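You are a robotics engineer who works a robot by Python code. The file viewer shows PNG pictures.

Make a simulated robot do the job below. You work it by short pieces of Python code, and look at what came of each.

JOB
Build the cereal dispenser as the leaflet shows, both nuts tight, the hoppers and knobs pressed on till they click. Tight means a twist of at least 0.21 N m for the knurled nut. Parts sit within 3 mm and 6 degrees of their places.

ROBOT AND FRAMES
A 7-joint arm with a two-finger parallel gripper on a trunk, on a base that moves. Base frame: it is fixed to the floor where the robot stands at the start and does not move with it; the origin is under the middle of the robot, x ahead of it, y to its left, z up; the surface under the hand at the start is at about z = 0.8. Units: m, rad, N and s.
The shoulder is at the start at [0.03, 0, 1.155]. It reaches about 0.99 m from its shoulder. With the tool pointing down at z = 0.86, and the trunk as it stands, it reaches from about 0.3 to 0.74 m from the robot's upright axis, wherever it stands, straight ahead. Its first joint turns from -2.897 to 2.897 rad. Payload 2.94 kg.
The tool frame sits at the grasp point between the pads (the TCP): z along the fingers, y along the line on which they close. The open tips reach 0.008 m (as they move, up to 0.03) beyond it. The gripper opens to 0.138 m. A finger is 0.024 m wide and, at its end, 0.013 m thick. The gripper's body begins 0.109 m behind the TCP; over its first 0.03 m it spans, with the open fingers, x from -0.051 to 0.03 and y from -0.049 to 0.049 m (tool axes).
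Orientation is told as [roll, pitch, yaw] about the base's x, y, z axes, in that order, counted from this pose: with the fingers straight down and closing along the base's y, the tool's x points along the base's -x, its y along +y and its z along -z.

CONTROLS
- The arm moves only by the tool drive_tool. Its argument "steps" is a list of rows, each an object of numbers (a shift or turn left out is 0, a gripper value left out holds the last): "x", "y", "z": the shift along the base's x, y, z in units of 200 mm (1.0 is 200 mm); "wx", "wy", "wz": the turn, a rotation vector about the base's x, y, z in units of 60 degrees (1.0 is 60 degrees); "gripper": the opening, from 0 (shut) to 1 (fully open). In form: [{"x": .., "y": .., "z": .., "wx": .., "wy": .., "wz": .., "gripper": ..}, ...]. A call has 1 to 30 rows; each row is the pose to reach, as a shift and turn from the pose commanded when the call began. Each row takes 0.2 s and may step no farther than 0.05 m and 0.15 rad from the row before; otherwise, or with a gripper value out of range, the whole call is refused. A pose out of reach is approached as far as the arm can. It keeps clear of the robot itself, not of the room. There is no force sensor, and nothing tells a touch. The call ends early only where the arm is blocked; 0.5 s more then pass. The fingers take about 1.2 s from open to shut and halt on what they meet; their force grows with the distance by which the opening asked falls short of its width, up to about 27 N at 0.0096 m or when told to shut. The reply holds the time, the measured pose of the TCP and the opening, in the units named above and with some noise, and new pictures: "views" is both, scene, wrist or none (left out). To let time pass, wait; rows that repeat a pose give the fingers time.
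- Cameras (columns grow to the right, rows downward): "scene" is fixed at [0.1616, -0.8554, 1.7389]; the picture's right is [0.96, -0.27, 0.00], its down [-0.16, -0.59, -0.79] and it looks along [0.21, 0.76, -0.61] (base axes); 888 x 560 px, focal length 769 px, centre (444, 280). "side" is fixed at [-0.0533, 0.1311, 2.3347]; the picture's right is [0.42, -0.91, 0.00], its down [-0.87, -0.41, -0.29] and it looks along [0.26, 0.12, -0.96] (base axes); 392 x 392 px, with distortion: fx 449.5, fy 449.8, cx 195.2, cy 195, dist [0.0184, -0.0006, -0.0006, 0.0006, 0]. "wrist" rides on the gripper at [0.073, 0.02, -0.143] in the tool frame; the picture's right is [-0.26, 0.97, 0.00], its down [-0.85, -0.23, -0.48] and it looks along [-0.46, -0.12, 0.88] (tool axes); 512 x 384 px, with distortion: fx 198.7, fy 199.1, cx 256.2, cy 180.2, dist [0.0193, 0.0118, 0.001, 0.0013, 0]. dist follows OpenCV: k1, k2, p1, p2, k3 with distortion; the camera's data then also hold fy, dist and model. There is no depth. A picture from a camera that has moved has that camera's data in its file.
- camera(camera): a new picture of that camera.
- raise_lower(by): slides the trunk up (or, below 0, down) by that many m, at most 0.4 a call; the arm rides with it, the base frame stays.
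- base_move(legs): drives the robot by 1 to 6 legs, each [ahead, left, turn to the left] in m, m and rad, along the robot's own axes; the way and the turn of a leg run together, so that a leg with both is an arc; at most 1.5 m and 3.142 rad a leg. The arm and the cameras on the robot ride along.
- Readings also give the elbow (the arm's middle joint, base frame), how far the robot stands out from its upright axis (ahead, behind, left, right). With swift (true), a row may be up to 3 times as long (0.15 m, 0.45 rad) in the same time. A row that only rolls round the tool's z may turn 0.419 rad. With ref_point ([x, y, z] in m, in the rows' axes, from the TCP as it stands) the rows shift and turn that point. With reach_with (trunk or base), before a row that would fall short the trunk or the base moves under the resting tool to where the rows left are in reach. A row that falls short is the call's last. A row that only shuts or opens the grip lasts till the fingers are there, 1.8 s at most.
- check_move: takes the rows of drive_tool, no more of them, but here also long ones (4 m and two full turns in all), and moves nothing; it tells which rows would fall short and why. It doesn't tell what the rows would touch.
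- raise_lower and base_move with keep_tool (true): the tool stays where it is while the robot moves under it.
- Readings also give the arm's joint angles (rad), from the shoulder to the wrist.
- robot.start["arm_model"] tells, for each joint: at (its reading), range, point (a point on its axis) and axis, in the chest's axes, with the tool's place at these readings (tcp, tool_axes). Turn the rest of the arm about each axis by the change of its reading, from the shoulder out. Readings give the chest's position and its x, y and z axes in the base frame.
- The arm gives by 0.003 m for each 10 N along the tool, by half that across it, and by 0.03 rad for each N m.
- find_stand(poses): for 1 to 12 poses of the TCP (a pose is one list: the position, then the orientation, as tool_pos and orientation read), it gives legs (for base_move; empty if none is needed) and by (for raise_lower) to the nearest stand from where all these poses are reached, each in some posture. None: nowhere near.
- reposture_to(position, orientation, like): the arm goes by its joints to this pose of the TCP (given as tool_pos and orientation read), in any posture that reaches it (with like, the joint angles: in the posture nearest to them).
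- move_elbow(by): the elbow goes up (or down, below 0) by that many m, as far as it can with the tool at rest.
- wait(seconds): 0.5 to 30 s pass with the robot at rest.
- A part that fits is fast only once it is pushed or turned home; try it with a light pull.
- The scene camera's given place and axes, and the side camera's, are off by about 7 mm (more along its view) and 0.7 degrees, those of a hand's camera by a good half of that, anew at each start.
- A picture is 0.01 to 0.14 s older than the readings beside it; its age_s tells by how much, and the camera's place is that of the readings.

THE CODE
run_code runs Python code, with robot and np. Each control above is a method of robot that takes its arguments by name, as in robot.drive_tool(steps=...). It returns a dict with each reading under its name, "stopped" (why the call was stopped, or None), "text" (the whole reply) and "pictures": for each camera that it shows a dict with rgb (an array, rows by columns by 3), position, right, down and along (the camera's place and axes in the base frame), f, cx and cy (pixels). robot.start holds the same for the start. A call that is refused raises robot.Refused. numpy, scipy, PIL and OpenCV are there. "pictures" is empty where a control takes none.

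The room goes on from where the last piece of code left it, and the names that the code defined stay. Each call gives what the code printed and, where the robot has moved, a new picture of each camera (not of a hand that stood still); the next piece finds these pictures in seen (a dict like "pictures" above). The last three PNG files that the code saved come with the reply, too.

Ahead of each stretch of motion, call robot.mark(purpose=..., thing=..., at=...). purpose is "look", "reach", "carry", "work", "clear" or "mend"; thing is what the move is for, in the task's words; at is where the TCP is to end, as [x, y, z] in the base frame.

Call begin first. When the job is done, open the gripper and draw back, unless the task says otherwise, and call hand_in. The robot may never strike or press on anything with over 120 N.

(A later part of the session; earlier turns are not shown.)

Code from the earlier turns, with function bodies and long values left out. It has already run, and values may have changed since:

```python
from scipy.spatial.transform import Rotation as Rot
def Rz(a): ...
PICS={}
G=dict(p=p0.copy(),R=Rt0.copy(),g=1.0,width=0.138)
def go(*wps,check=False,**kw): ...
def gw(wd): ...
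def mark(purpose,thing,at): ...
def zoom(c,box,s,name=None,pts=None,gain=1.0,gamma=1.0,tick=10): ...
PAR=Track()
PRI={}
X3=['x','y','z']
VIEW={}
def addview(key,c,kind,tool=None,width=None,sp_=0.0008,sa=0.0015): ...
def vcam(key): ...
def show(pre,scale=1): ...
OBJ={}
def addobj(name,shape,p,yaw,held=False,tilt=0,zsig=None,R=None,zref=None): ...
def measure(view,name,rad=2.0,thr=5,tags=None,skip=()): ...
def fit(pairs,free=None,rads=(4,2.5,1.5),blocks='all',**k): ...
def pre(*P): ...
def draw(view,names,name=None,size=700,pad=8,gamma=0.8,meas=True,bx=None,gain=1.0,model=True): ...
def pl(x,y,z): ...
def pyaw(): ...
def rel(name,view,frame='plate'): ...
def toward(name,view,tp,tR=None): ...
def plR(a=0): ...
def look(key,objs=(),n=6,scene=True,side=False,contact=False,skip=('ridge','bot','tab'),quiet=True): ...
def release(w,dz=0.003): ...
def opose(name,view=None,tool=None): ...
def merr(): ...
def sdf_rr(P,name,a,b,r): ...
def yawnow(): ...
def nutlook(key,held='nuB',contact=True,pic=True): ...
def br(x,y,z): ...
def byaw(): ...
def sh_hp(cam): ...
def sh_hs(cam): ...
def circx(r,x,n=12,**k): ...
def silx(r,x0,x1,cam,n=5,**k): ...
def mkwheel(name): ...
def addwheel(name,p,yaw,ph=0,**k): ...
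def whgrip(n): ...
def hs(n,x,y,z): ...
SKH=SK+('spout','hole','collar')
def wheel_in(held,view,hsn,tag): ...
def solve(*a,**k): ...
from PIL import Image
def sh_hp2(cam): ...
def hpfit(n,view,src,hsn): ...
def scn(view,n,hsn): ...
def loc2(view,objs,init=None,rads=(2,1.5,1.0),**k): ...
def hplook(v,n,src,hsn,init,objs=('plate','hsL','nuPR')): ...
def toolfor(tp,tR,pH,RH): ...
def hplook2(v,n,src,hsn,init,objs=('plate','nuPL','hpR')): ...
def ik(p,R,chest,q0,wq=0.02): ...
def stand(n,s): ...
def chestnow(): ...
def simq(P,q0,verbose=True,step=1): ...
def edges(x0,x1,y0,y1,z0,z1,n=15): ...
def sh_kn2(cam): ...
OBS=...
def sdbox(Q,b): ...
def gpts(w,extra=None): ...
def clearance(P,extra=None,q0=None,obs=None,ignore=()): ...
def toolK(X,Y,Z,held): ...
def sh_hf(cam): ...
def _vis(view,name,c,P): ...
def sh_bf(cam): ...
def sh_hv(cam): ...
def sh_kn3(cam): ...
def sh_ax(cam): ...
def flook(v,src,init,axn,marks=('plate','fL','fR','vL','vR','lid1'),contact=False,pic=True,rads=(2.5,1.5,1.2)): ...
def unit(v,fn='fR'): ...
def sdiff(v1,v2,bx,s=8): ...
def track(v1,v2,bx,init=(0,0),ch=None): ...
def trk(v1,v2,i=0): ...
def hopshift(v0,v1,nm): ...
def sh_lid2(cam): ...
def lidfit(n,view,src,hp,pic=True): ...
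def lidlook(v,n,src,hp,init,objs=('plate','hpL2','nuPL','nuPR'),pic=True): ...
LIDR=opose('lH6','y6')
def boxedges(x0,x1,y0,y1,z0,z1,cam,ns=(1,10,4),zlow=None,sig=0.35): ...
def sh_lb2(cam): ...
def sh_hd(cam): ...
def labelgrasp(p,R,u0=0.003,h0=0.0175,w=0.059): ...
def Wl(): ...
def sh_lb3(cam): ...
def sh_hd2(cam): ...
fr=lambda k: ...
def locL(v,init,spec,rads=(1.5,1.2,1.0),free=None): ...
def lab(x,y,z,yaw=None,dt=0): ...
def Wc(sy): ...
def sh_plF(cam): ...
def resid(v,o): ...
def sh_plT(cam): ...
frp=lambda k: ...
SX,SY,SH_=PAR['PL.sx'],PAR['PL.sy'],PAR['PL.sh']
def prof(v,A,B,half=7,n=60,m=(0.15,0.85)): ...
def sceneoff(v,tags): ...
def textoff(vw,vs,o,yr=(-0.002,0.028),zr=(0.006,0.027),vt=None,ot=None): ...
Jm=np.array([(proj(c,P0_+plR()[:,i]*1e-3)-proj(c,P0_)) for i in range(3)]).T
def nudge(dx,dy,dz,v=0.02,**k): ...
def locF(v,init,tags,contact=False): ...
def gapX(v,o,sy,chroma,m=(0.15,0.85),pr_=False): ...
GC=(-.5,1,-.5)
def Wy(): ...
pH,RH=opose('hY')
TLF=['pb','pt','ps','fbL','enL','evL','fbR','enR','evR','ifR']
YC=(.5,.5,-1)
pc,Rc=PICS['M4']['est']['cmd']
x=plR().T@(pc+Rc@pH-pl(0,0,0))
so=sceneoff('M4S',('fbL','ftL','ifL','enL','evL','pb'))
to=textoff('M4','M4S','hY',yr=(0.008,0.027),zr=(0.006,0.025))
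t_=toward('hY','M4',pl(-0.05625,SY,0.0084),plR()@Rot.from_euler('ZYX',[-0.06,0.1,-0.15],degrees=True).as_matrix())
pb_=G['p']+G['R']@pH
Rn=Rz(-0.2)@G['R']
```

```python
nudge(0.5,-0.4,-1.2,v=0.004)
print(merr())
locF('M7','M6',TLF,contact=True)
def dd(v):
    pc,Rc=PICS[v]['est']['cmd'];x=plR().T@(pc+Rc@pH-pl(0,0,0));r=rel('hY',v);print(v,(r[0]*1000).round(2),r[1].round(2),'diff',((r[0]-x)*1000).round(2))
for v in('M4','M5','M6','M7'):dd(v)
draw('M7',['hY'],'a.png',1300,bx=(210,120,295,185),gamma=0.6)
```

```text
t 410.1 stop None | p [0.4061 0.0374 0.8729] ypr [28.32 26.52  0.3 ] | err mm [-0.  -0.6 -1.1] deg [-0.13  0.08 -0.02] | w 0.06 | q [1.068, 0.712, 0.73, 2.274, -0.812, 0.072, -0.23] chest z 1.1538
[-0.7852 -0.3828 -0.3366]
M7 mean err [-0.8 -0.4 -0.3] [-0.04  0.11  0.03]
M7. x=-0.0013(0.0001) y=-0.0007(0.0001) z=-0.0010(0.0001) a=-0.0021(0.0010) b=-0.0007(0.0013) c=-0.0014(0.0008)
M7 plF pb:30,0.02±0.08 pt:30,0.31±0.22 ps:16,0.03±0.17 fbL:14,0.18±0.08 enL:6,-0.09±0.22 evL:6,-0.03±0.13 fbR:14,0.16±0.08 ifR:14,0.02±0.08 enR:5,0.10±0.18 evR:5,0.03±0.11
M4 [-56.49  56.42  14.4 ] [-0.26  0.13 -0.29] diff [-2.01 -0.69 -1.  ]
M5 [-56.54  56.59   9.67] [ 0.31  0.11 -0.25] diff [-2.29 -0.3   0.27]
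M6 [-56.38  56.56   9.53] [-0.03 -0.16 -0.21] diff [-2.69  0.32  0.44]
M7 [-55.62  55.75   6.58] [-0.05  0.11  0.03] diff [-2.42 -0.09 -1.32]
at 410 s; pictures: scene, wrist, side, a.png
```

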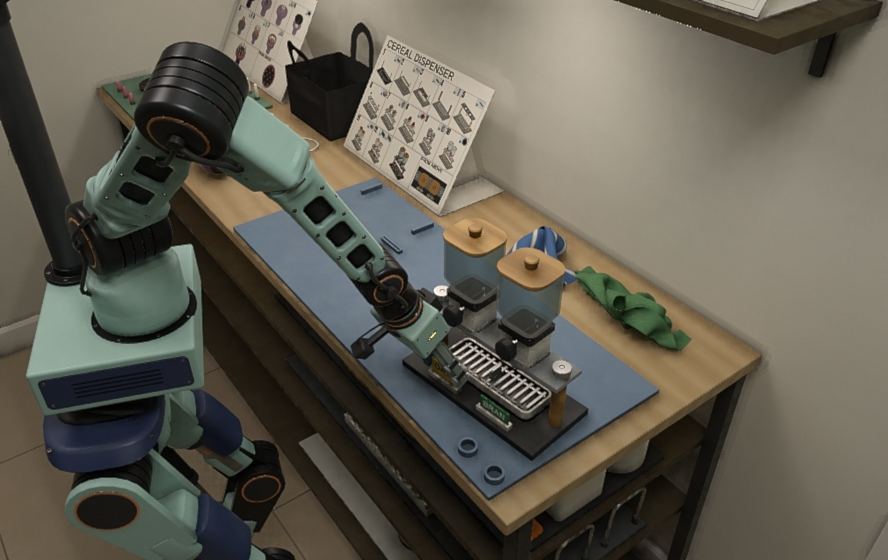

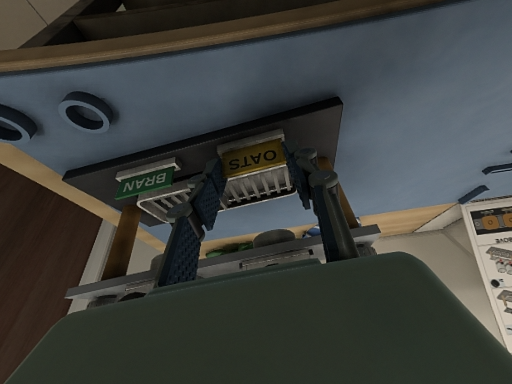

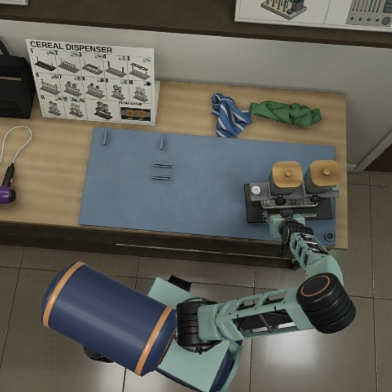

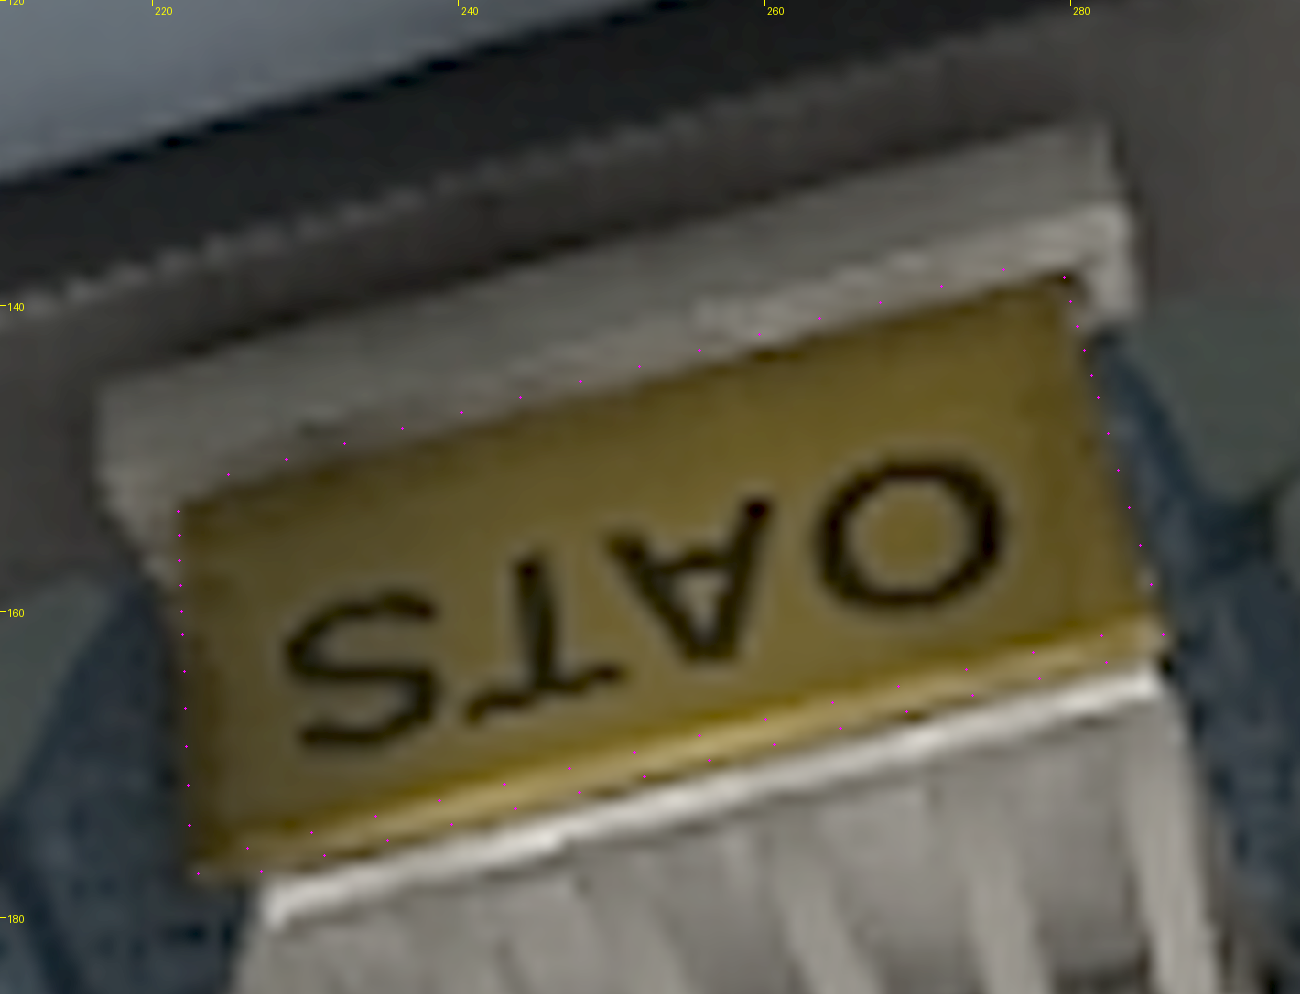

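```python
nudge(-0.25,0.35,-6.8,v=0.012)
print(merr())
locF('M8','M7',TLF,contact=True);dd('M8')
draw('M8',['hY'],'a.png',1300,bx=(200,120,305,195),gamma=0.6)
```

```text
t 410.9 stop None | p [0.4056 0.0381 0.8667] ypr [28.18 26.69  0.27] | err mm [-0.1 -0.2 -0.4] deg [-0.08 -0.08 -0.18] | w 0.06 | q [1.037, 0.712, 0.688, 2.278, -0.815, 0.038, -0.225] chest z 1.1538
[-1.0729 -0.5452  0.7627]
M8 mean err [-1.1 -0.5  0.8] [-0.09 -0.12 -0.08]
M8. x=-0.0013(0.0001) y=-0.0010(0.0001) z=-0.0011(0.0001) a=-0.0014(0.0010) b=-0.0003(0.0013) c=-0.0004(0.0008)
M8 plF pb:30,-0.00±0.10 pt:30,0.26±0.21 ps:16,0.02±0.10 fbL:14,0.22±0.10 enL:4,0.61±0.35 evL:6,0.11±0.22 fbR:14,0.23±0.12 ifR:14,0.01±0.09 enR:4,0.04±0.51 evR:5,0.22±0.15
M8 [-56.23  55.78   0.73] [-0.1  -0.07 -0.08] diff [-2.78 -0.41 -0.37]
at 411 s; pictures: scene, wrist, side, a.png
```

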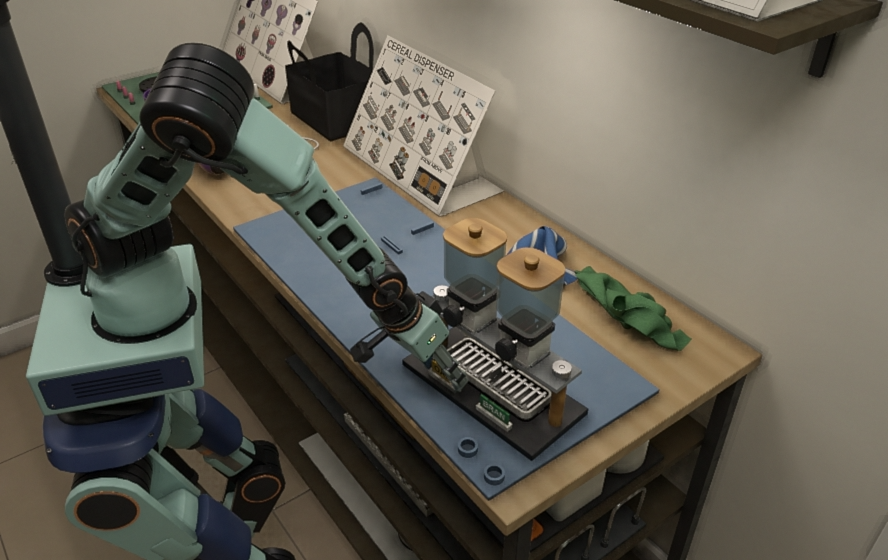

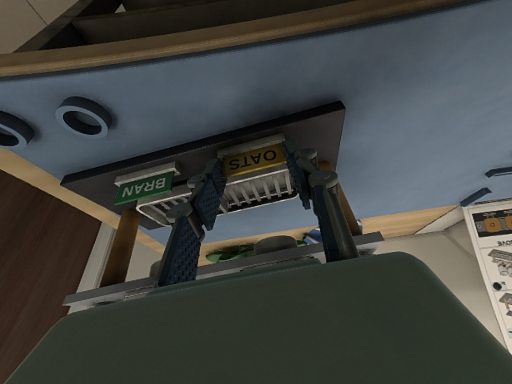

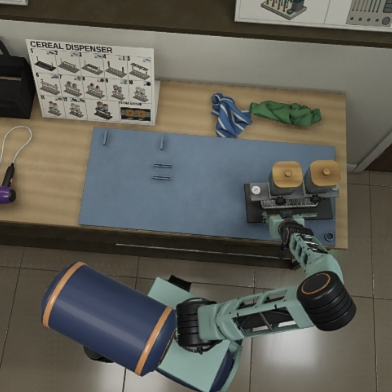

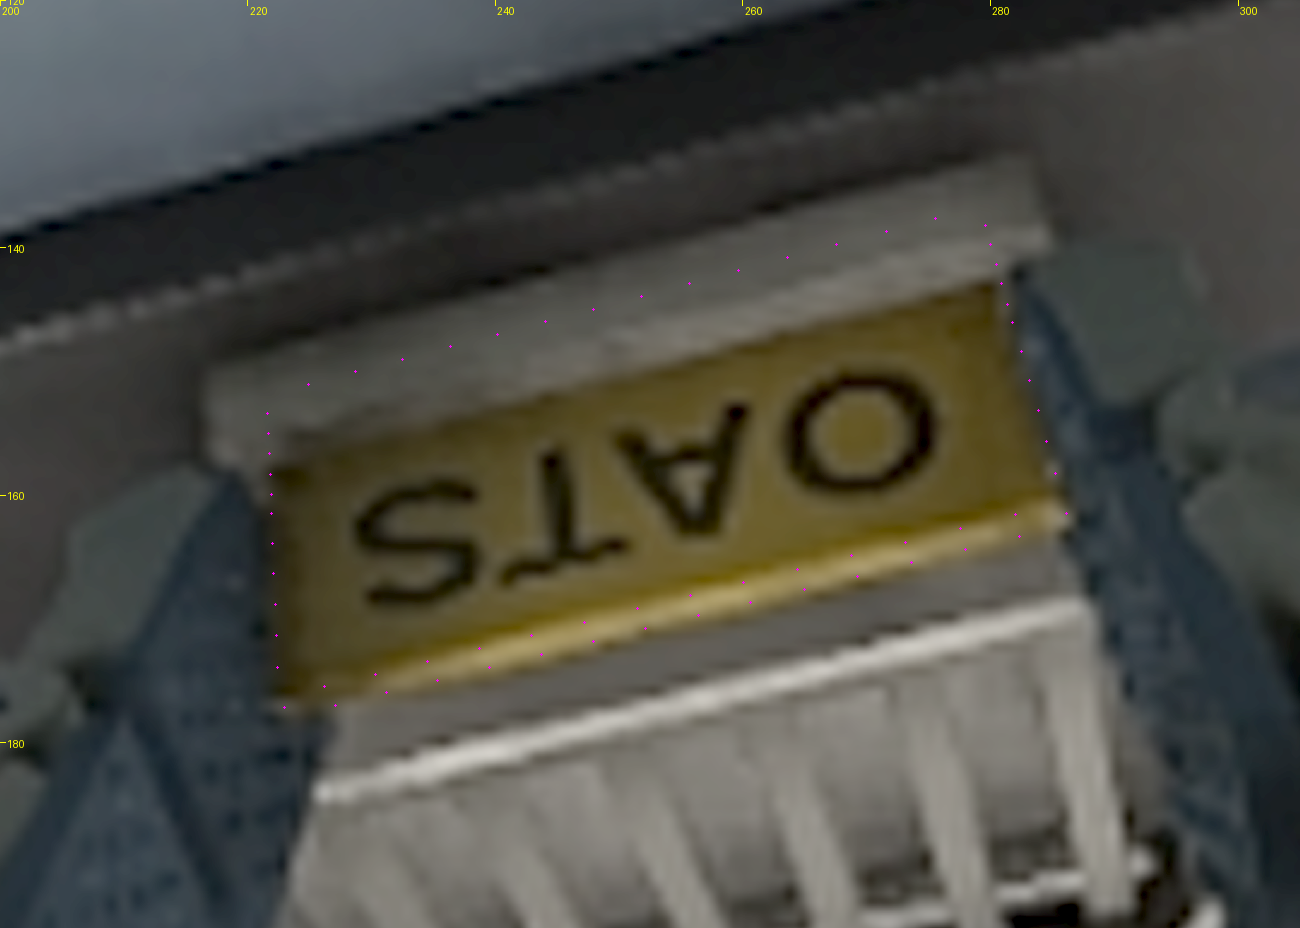

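```python
OBS['labL']=(SX-0.002,SX+0.002,SY-0.03,SY+0.03,0,0.032)
p0=G['p'].copy();pe=pl(-0.165,0.05,0.16)
def We():return [dict(p=p0+plR()@[-0.02,0,0.034],v=0.1,b=0.015),dict(p=pe,g=1.0)]
G0=dict(G);G['g']=gw(0.073)
P=go(*We(),v=0.18,w=0.6,check=True);clearance(P);q=simq(P,G['q'],step=2)
G.update(G0)
```

```text
7 rows: every row is in reach
{'hpR': (0.063, 1), 'hpL': (0.044, 0), 'hsR': (0.047, 0), 'hsL': (0.041, 0), 'axR': (0.069, 0), 'axL': (0.053, 0), 'br': (0.045, 0), 'nuR': (0.113, 0), 'nuL': (0.036, 0), 'tray': (0.018, 0), 'plate': (0.026, 0), 'table': (0.038, 0), 'knR': (0.047, 0), 'knL': (0.033, 0), 'lidR': (0.089, 0), 'lidL': (0.074, 0), 'labR': (0.033, 0), 'labL': (0.006, 0)}
0 tcp [-0.07   0.056  0.056] q [ 1.1   0.7   0.75  2.29 -0.81  0.08 -0.24] e 0.000 d 0.356 elb [-0.39  0.09  0.59]
2 tcp [-0.095  0.055  0.09 ] q [ 1.35  0.67  0.97  2.34 -0.77  0.19 -0.32] e 0.000 d 0.341 elb [-0.44  0.1   0.6 ]
4 tcp [-0.144  0.052  0.139] q [ 1.74  0.68  1.3   2.39 -0.68  0.38 -0.48] e 0.000 d 0.324 elb [-0.52  0.14  0.61]
6 tcp [-0.165  0.05   0.16 ] q [ 1.91  0.69  1.44  2.4  -0.64  0.47 -0.54] e 0.000 d 0.322 elb [-0.55  0.16  0.61]
at 411 s; pictures: scene, wrist, side
```

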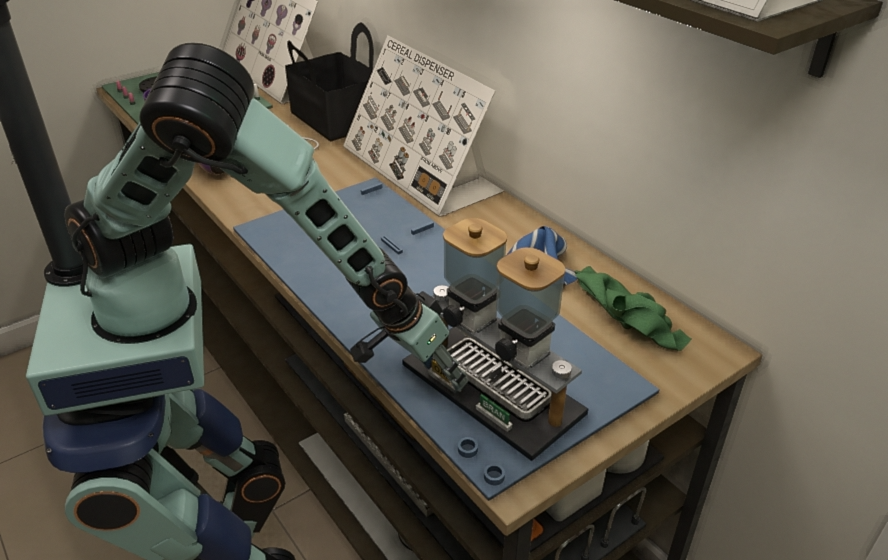

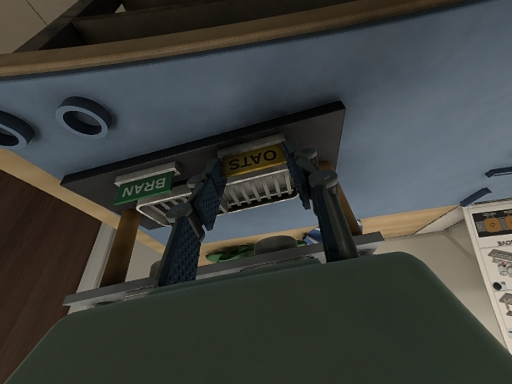

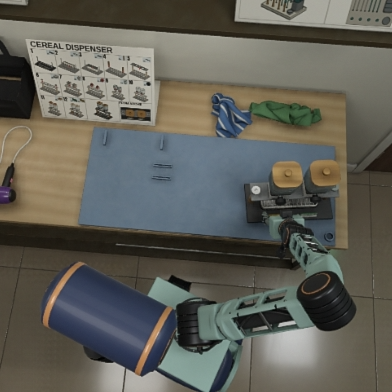

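```python
mark('clear','yellow OATS label',pe)
release(0.073,0.0005)
if G['width']>0.068:
    go(*We(),v=0.18,w=0.6)
    look('N1',[],skip=SKH,side=True,n=8)
    c=vcam('N1');Image.fromarray(np.rot90(np.clip((c['rgb']/255.)**0.7*255,0,255).astype(np.uint8),2)).resize((1536,1152),Image.BICUBIC).save('a.png')
    zoom(vcam('N1S'),(390,200,610,470),5,'b.png',gamma=0.75)
```

```text
t 411.5 stop None | p [0.4057 0.0378 0.8668] ypr [28.17 26.66  0.25] | err mm [-0.1 -0.4 -0.8] deg [-0.11 -0.06 -0.19] | w 0.0726 | q [1.035, 0.712, 0.688, 2.278, -0.815, 0.04, -0.227] chest z 1.1538
t 413.4 stop None | p [ 0.3205 -0.0153  0.9804] ypr [28.   26.58  0.66] | err mm [ 1.  -0.3 -1.9] deg [ 0.18  0.18 -0.18] | w 0.1379 | q [1.908, 0.716, 1.442, 2.4, -0.677, 0.48, -0.51] chest z 1.1541
N1 mean err [-0.5 -0.1 -2.1] [ 0.2   0.08 -0.1 ]
at 413 s; pictures: scene, wrist, side, a.png, b.png
```

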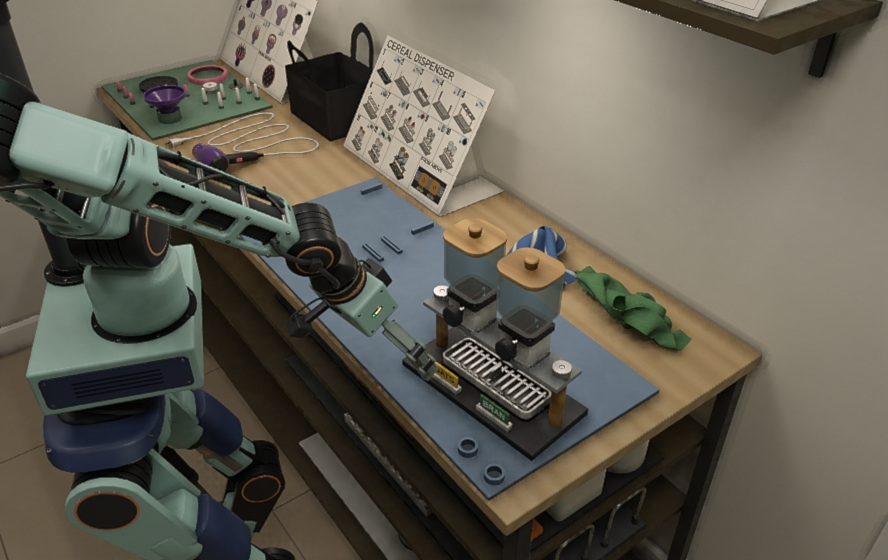

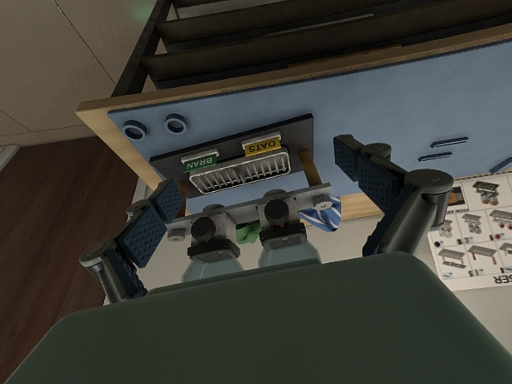

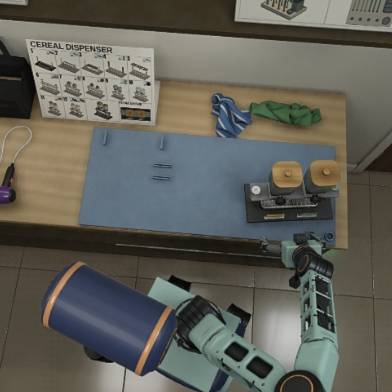

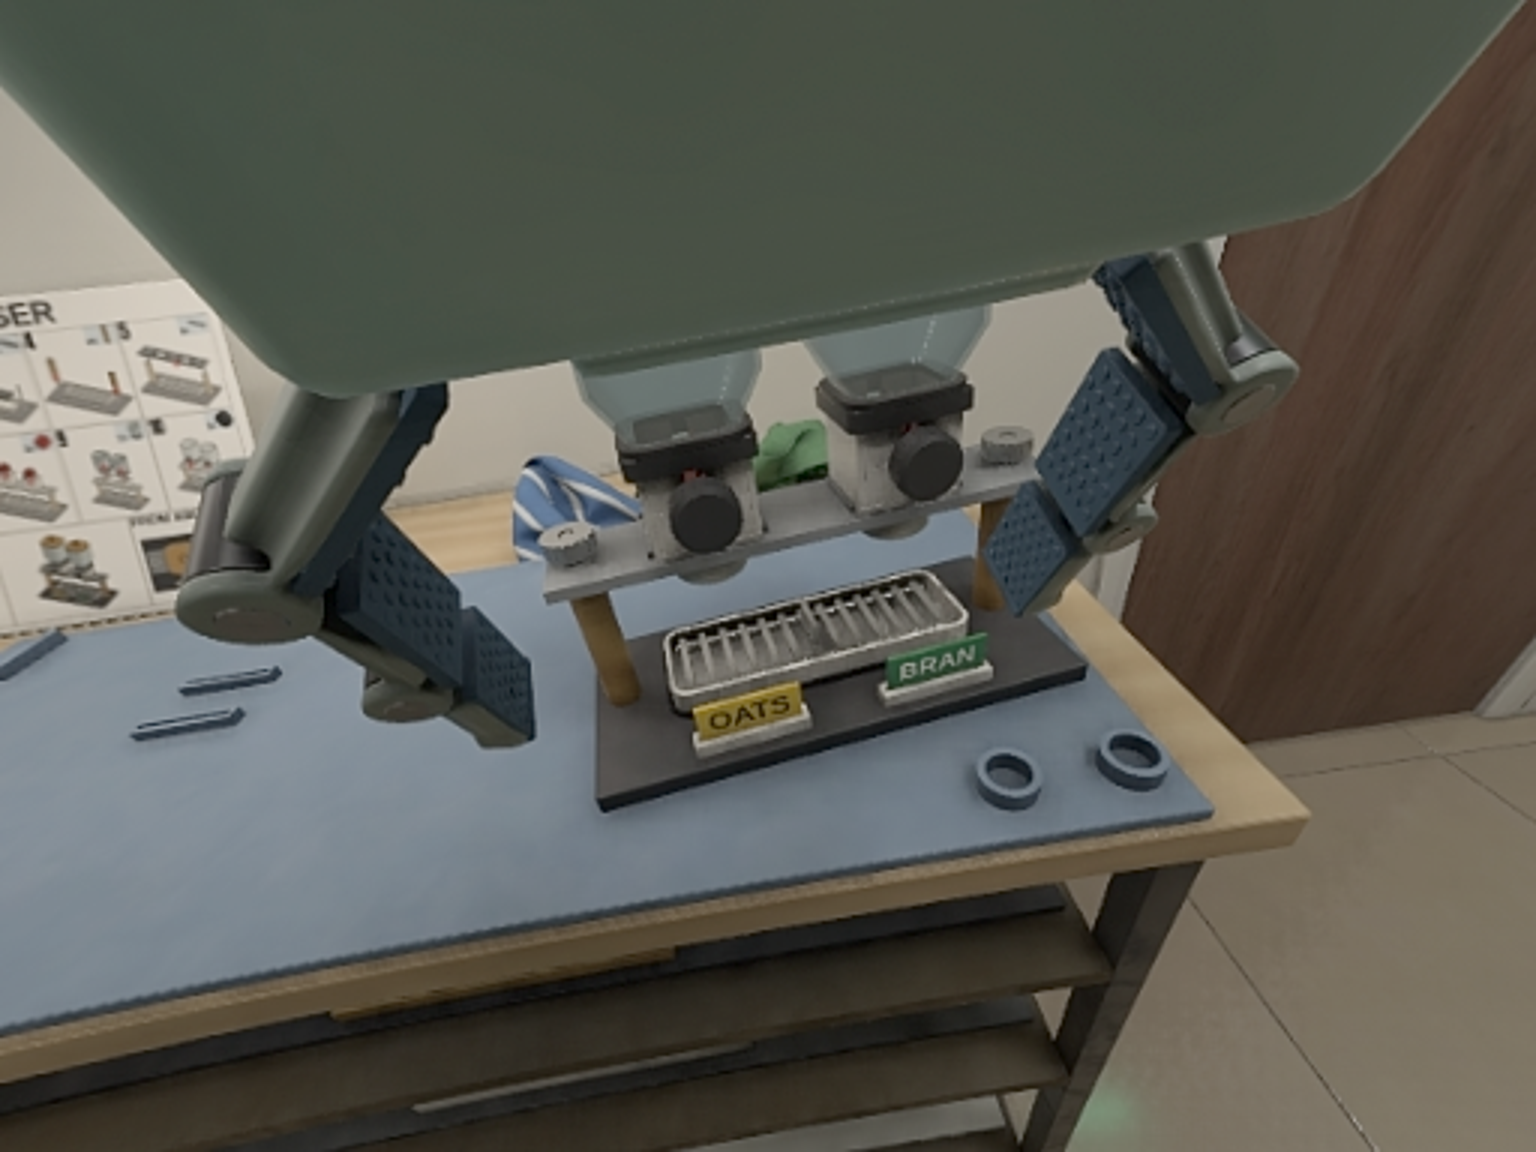

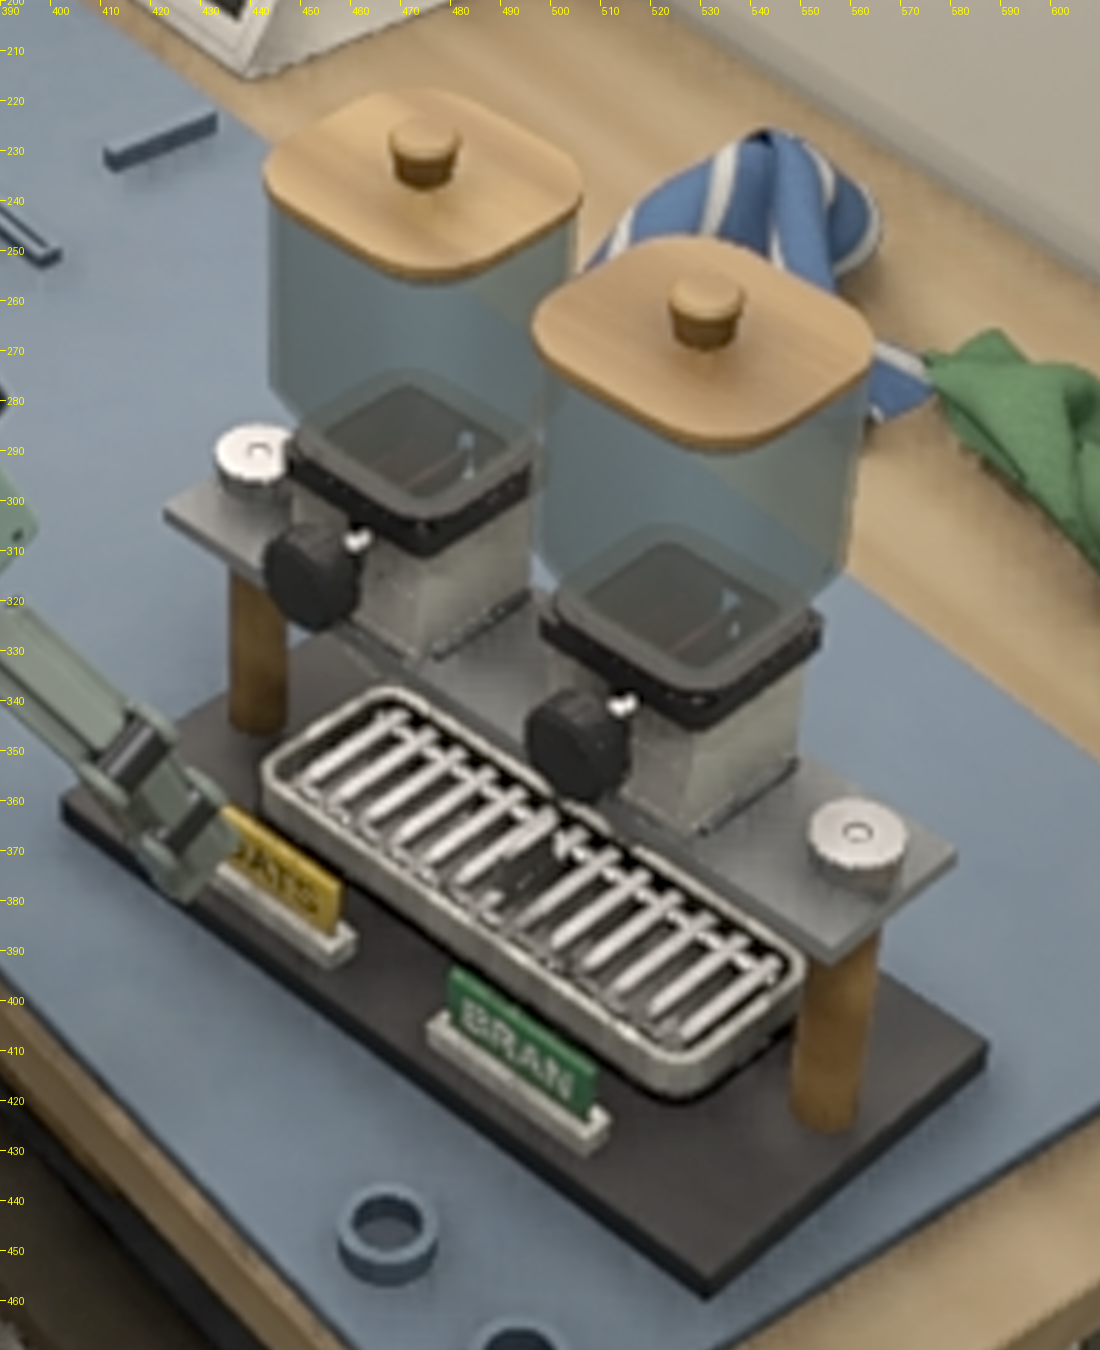

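```python
v='N1';VIEW[v]['skip']=('bot',)
for a in X3:PRI[v+'.'+a]=(0,0.003)
for rad in(3,2,1.2):
    measure(v,'plF',rad,tags=('pb','ps','fbL','fbR','enL','enR'));solve(pre(v+'.'),['e:%s:plF'%v],it=4,hub=2)
show(v+'.')
addobj('lbY','label3',pl(SX,SY,0),pyaw(),tilt=0.05,zsig=0.003);OBJ['lbY']['nofinger']=True
for o in('lbG','lbY'):
    for a in 'xy':PRI[o+'.'+a]=(PAR[o+'.'+a],0.0006)
    PRI[o+'.b']=(0,0.02)
    VIEW['N1S']['skip']=('bot',)
    fit([(v,o)],free=pre(o+'.'),rads=(1.5,1.0),tags=('cy','sz'),blocks=None);print(o,rel(o,v))
print([o for o in OBJ if 'lid' in o.lower()],LIDR if isinstance(LIDR,(tuple,list,np.ndarray)) else type(LIDR))
print('lidR shift',track('c0S','N1S',(500,250,562,288)) if 'c0S' in VIEW else None)
a=PICS['c0']['scene']['rgb'].astype(float);b=vcam('N1S')['rgb'].astype(float)
addview('c0S',PICS['c0']['scene'],'scene')
for nm,bx in dict(lidR=(500,250,562,288),lidLfront=(444,238,500,256),nutR=(550,358,575,378),knR=(495,340,515,360),plate=(540,410,590,455)).items():print(nm,track('c0S','N1S',bx))
W=Image.new('RGB',(1500,1100))
W.paste(Image.fromarray(robot.start['pictures']['scene']['rgb']).resize((750,473)),(0,0));W.paste(Image.fromarray(b.astype(np.uint8)).resize((750,473)),(750,0))
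W.paste(zoom(vcam('b1'),(300,160,512,250),5.5,None,gamma=0.7,tick=0).rotate(180),(0,500));W.save('a.png')
```

```text
N1. x=-0.0014(0.0003) y=-0.0009(0.0004) z=-0.0021(0.0003) a=-0.0014(0.0012) b=-0.0008(0.0014) c=-0.0003(0.0011)
N1/lbG:21,0.13
lbG (array([-0.0558, -0.0564, -0.0006]), array([ 0.1892, -0.0756,  0.0211]))
N1/lbY:26,0.10
lbY (array([-0.056 ,  0.0561,  0.0002]), array([ 1.4621, -1.2787,  1.6853]))
['lid1', 'lid2', 'lidRP'] (array([ 0.5207, -0.0266,  1.0764]), array([[ 0.883 , -0.4693, -0.0004],
       [ 0.4693,  0.883 ,  0.0011],
       [-0.0002, -0.0011,  1.    ]]))
lidR shift None
lidR [-0.02  0.01]
lidLfront [-0.26 -0.08]
nutR [-0.01 -0.01]
knR [0.02 0.02]
plate [ 0.03 -0.01]
at 413 s; pictures: a.png
```

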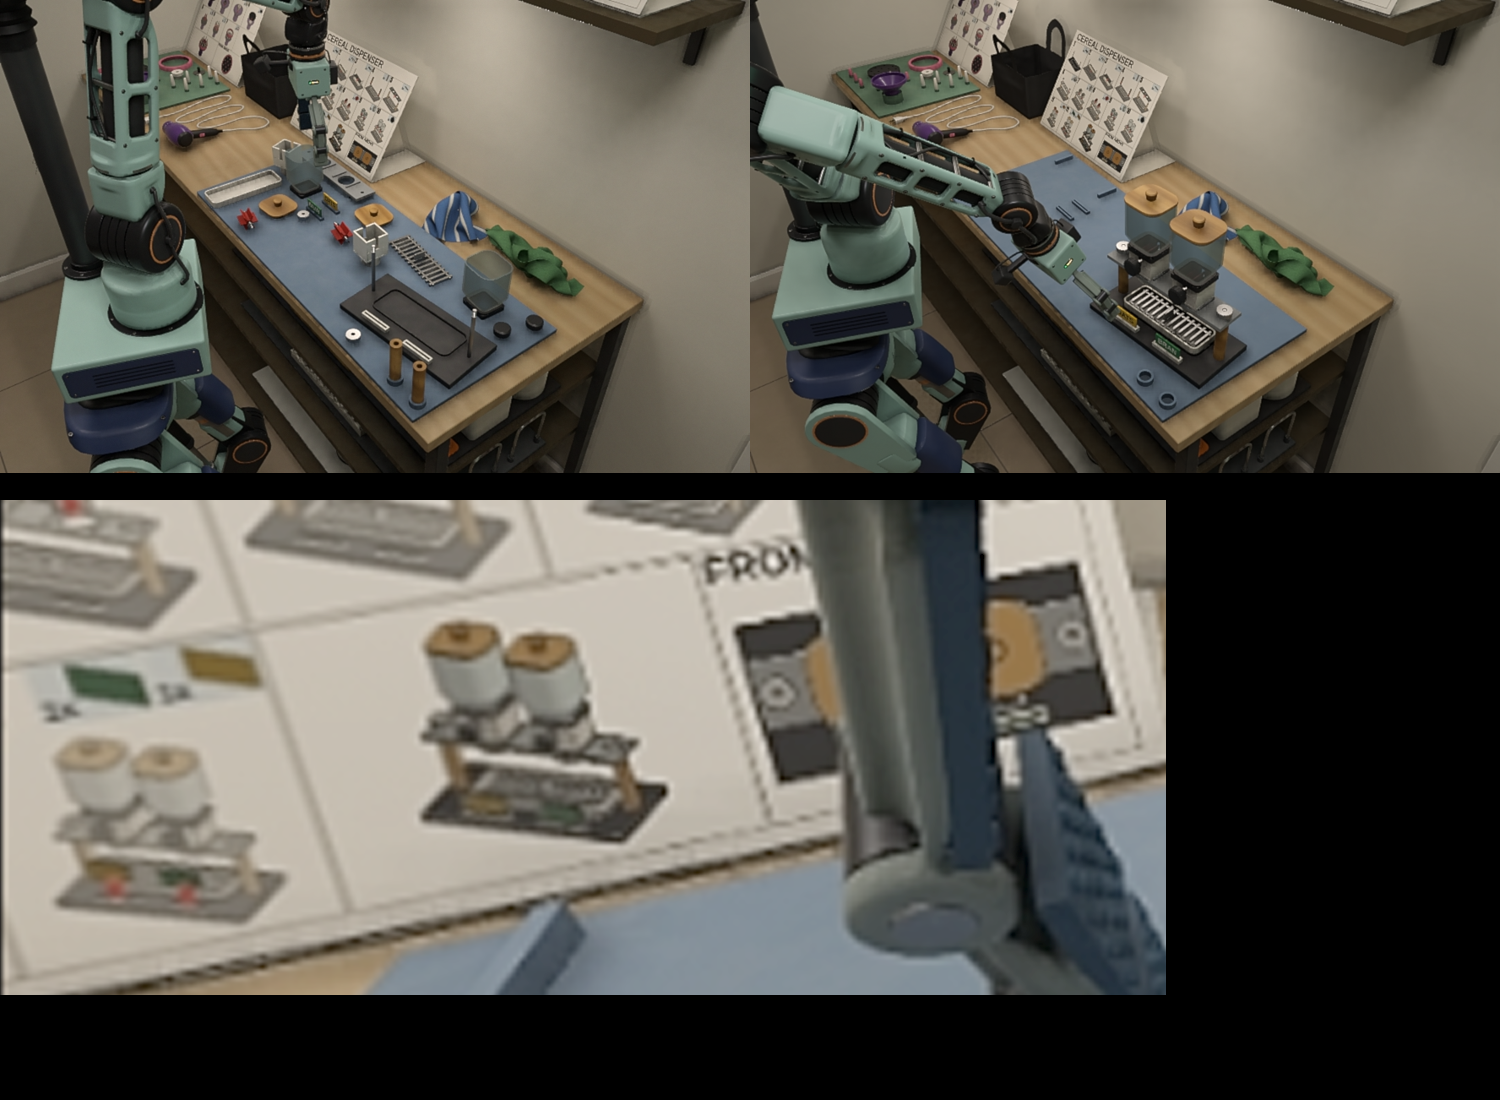

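Request:
hand_in()

```text
Handed in.
```

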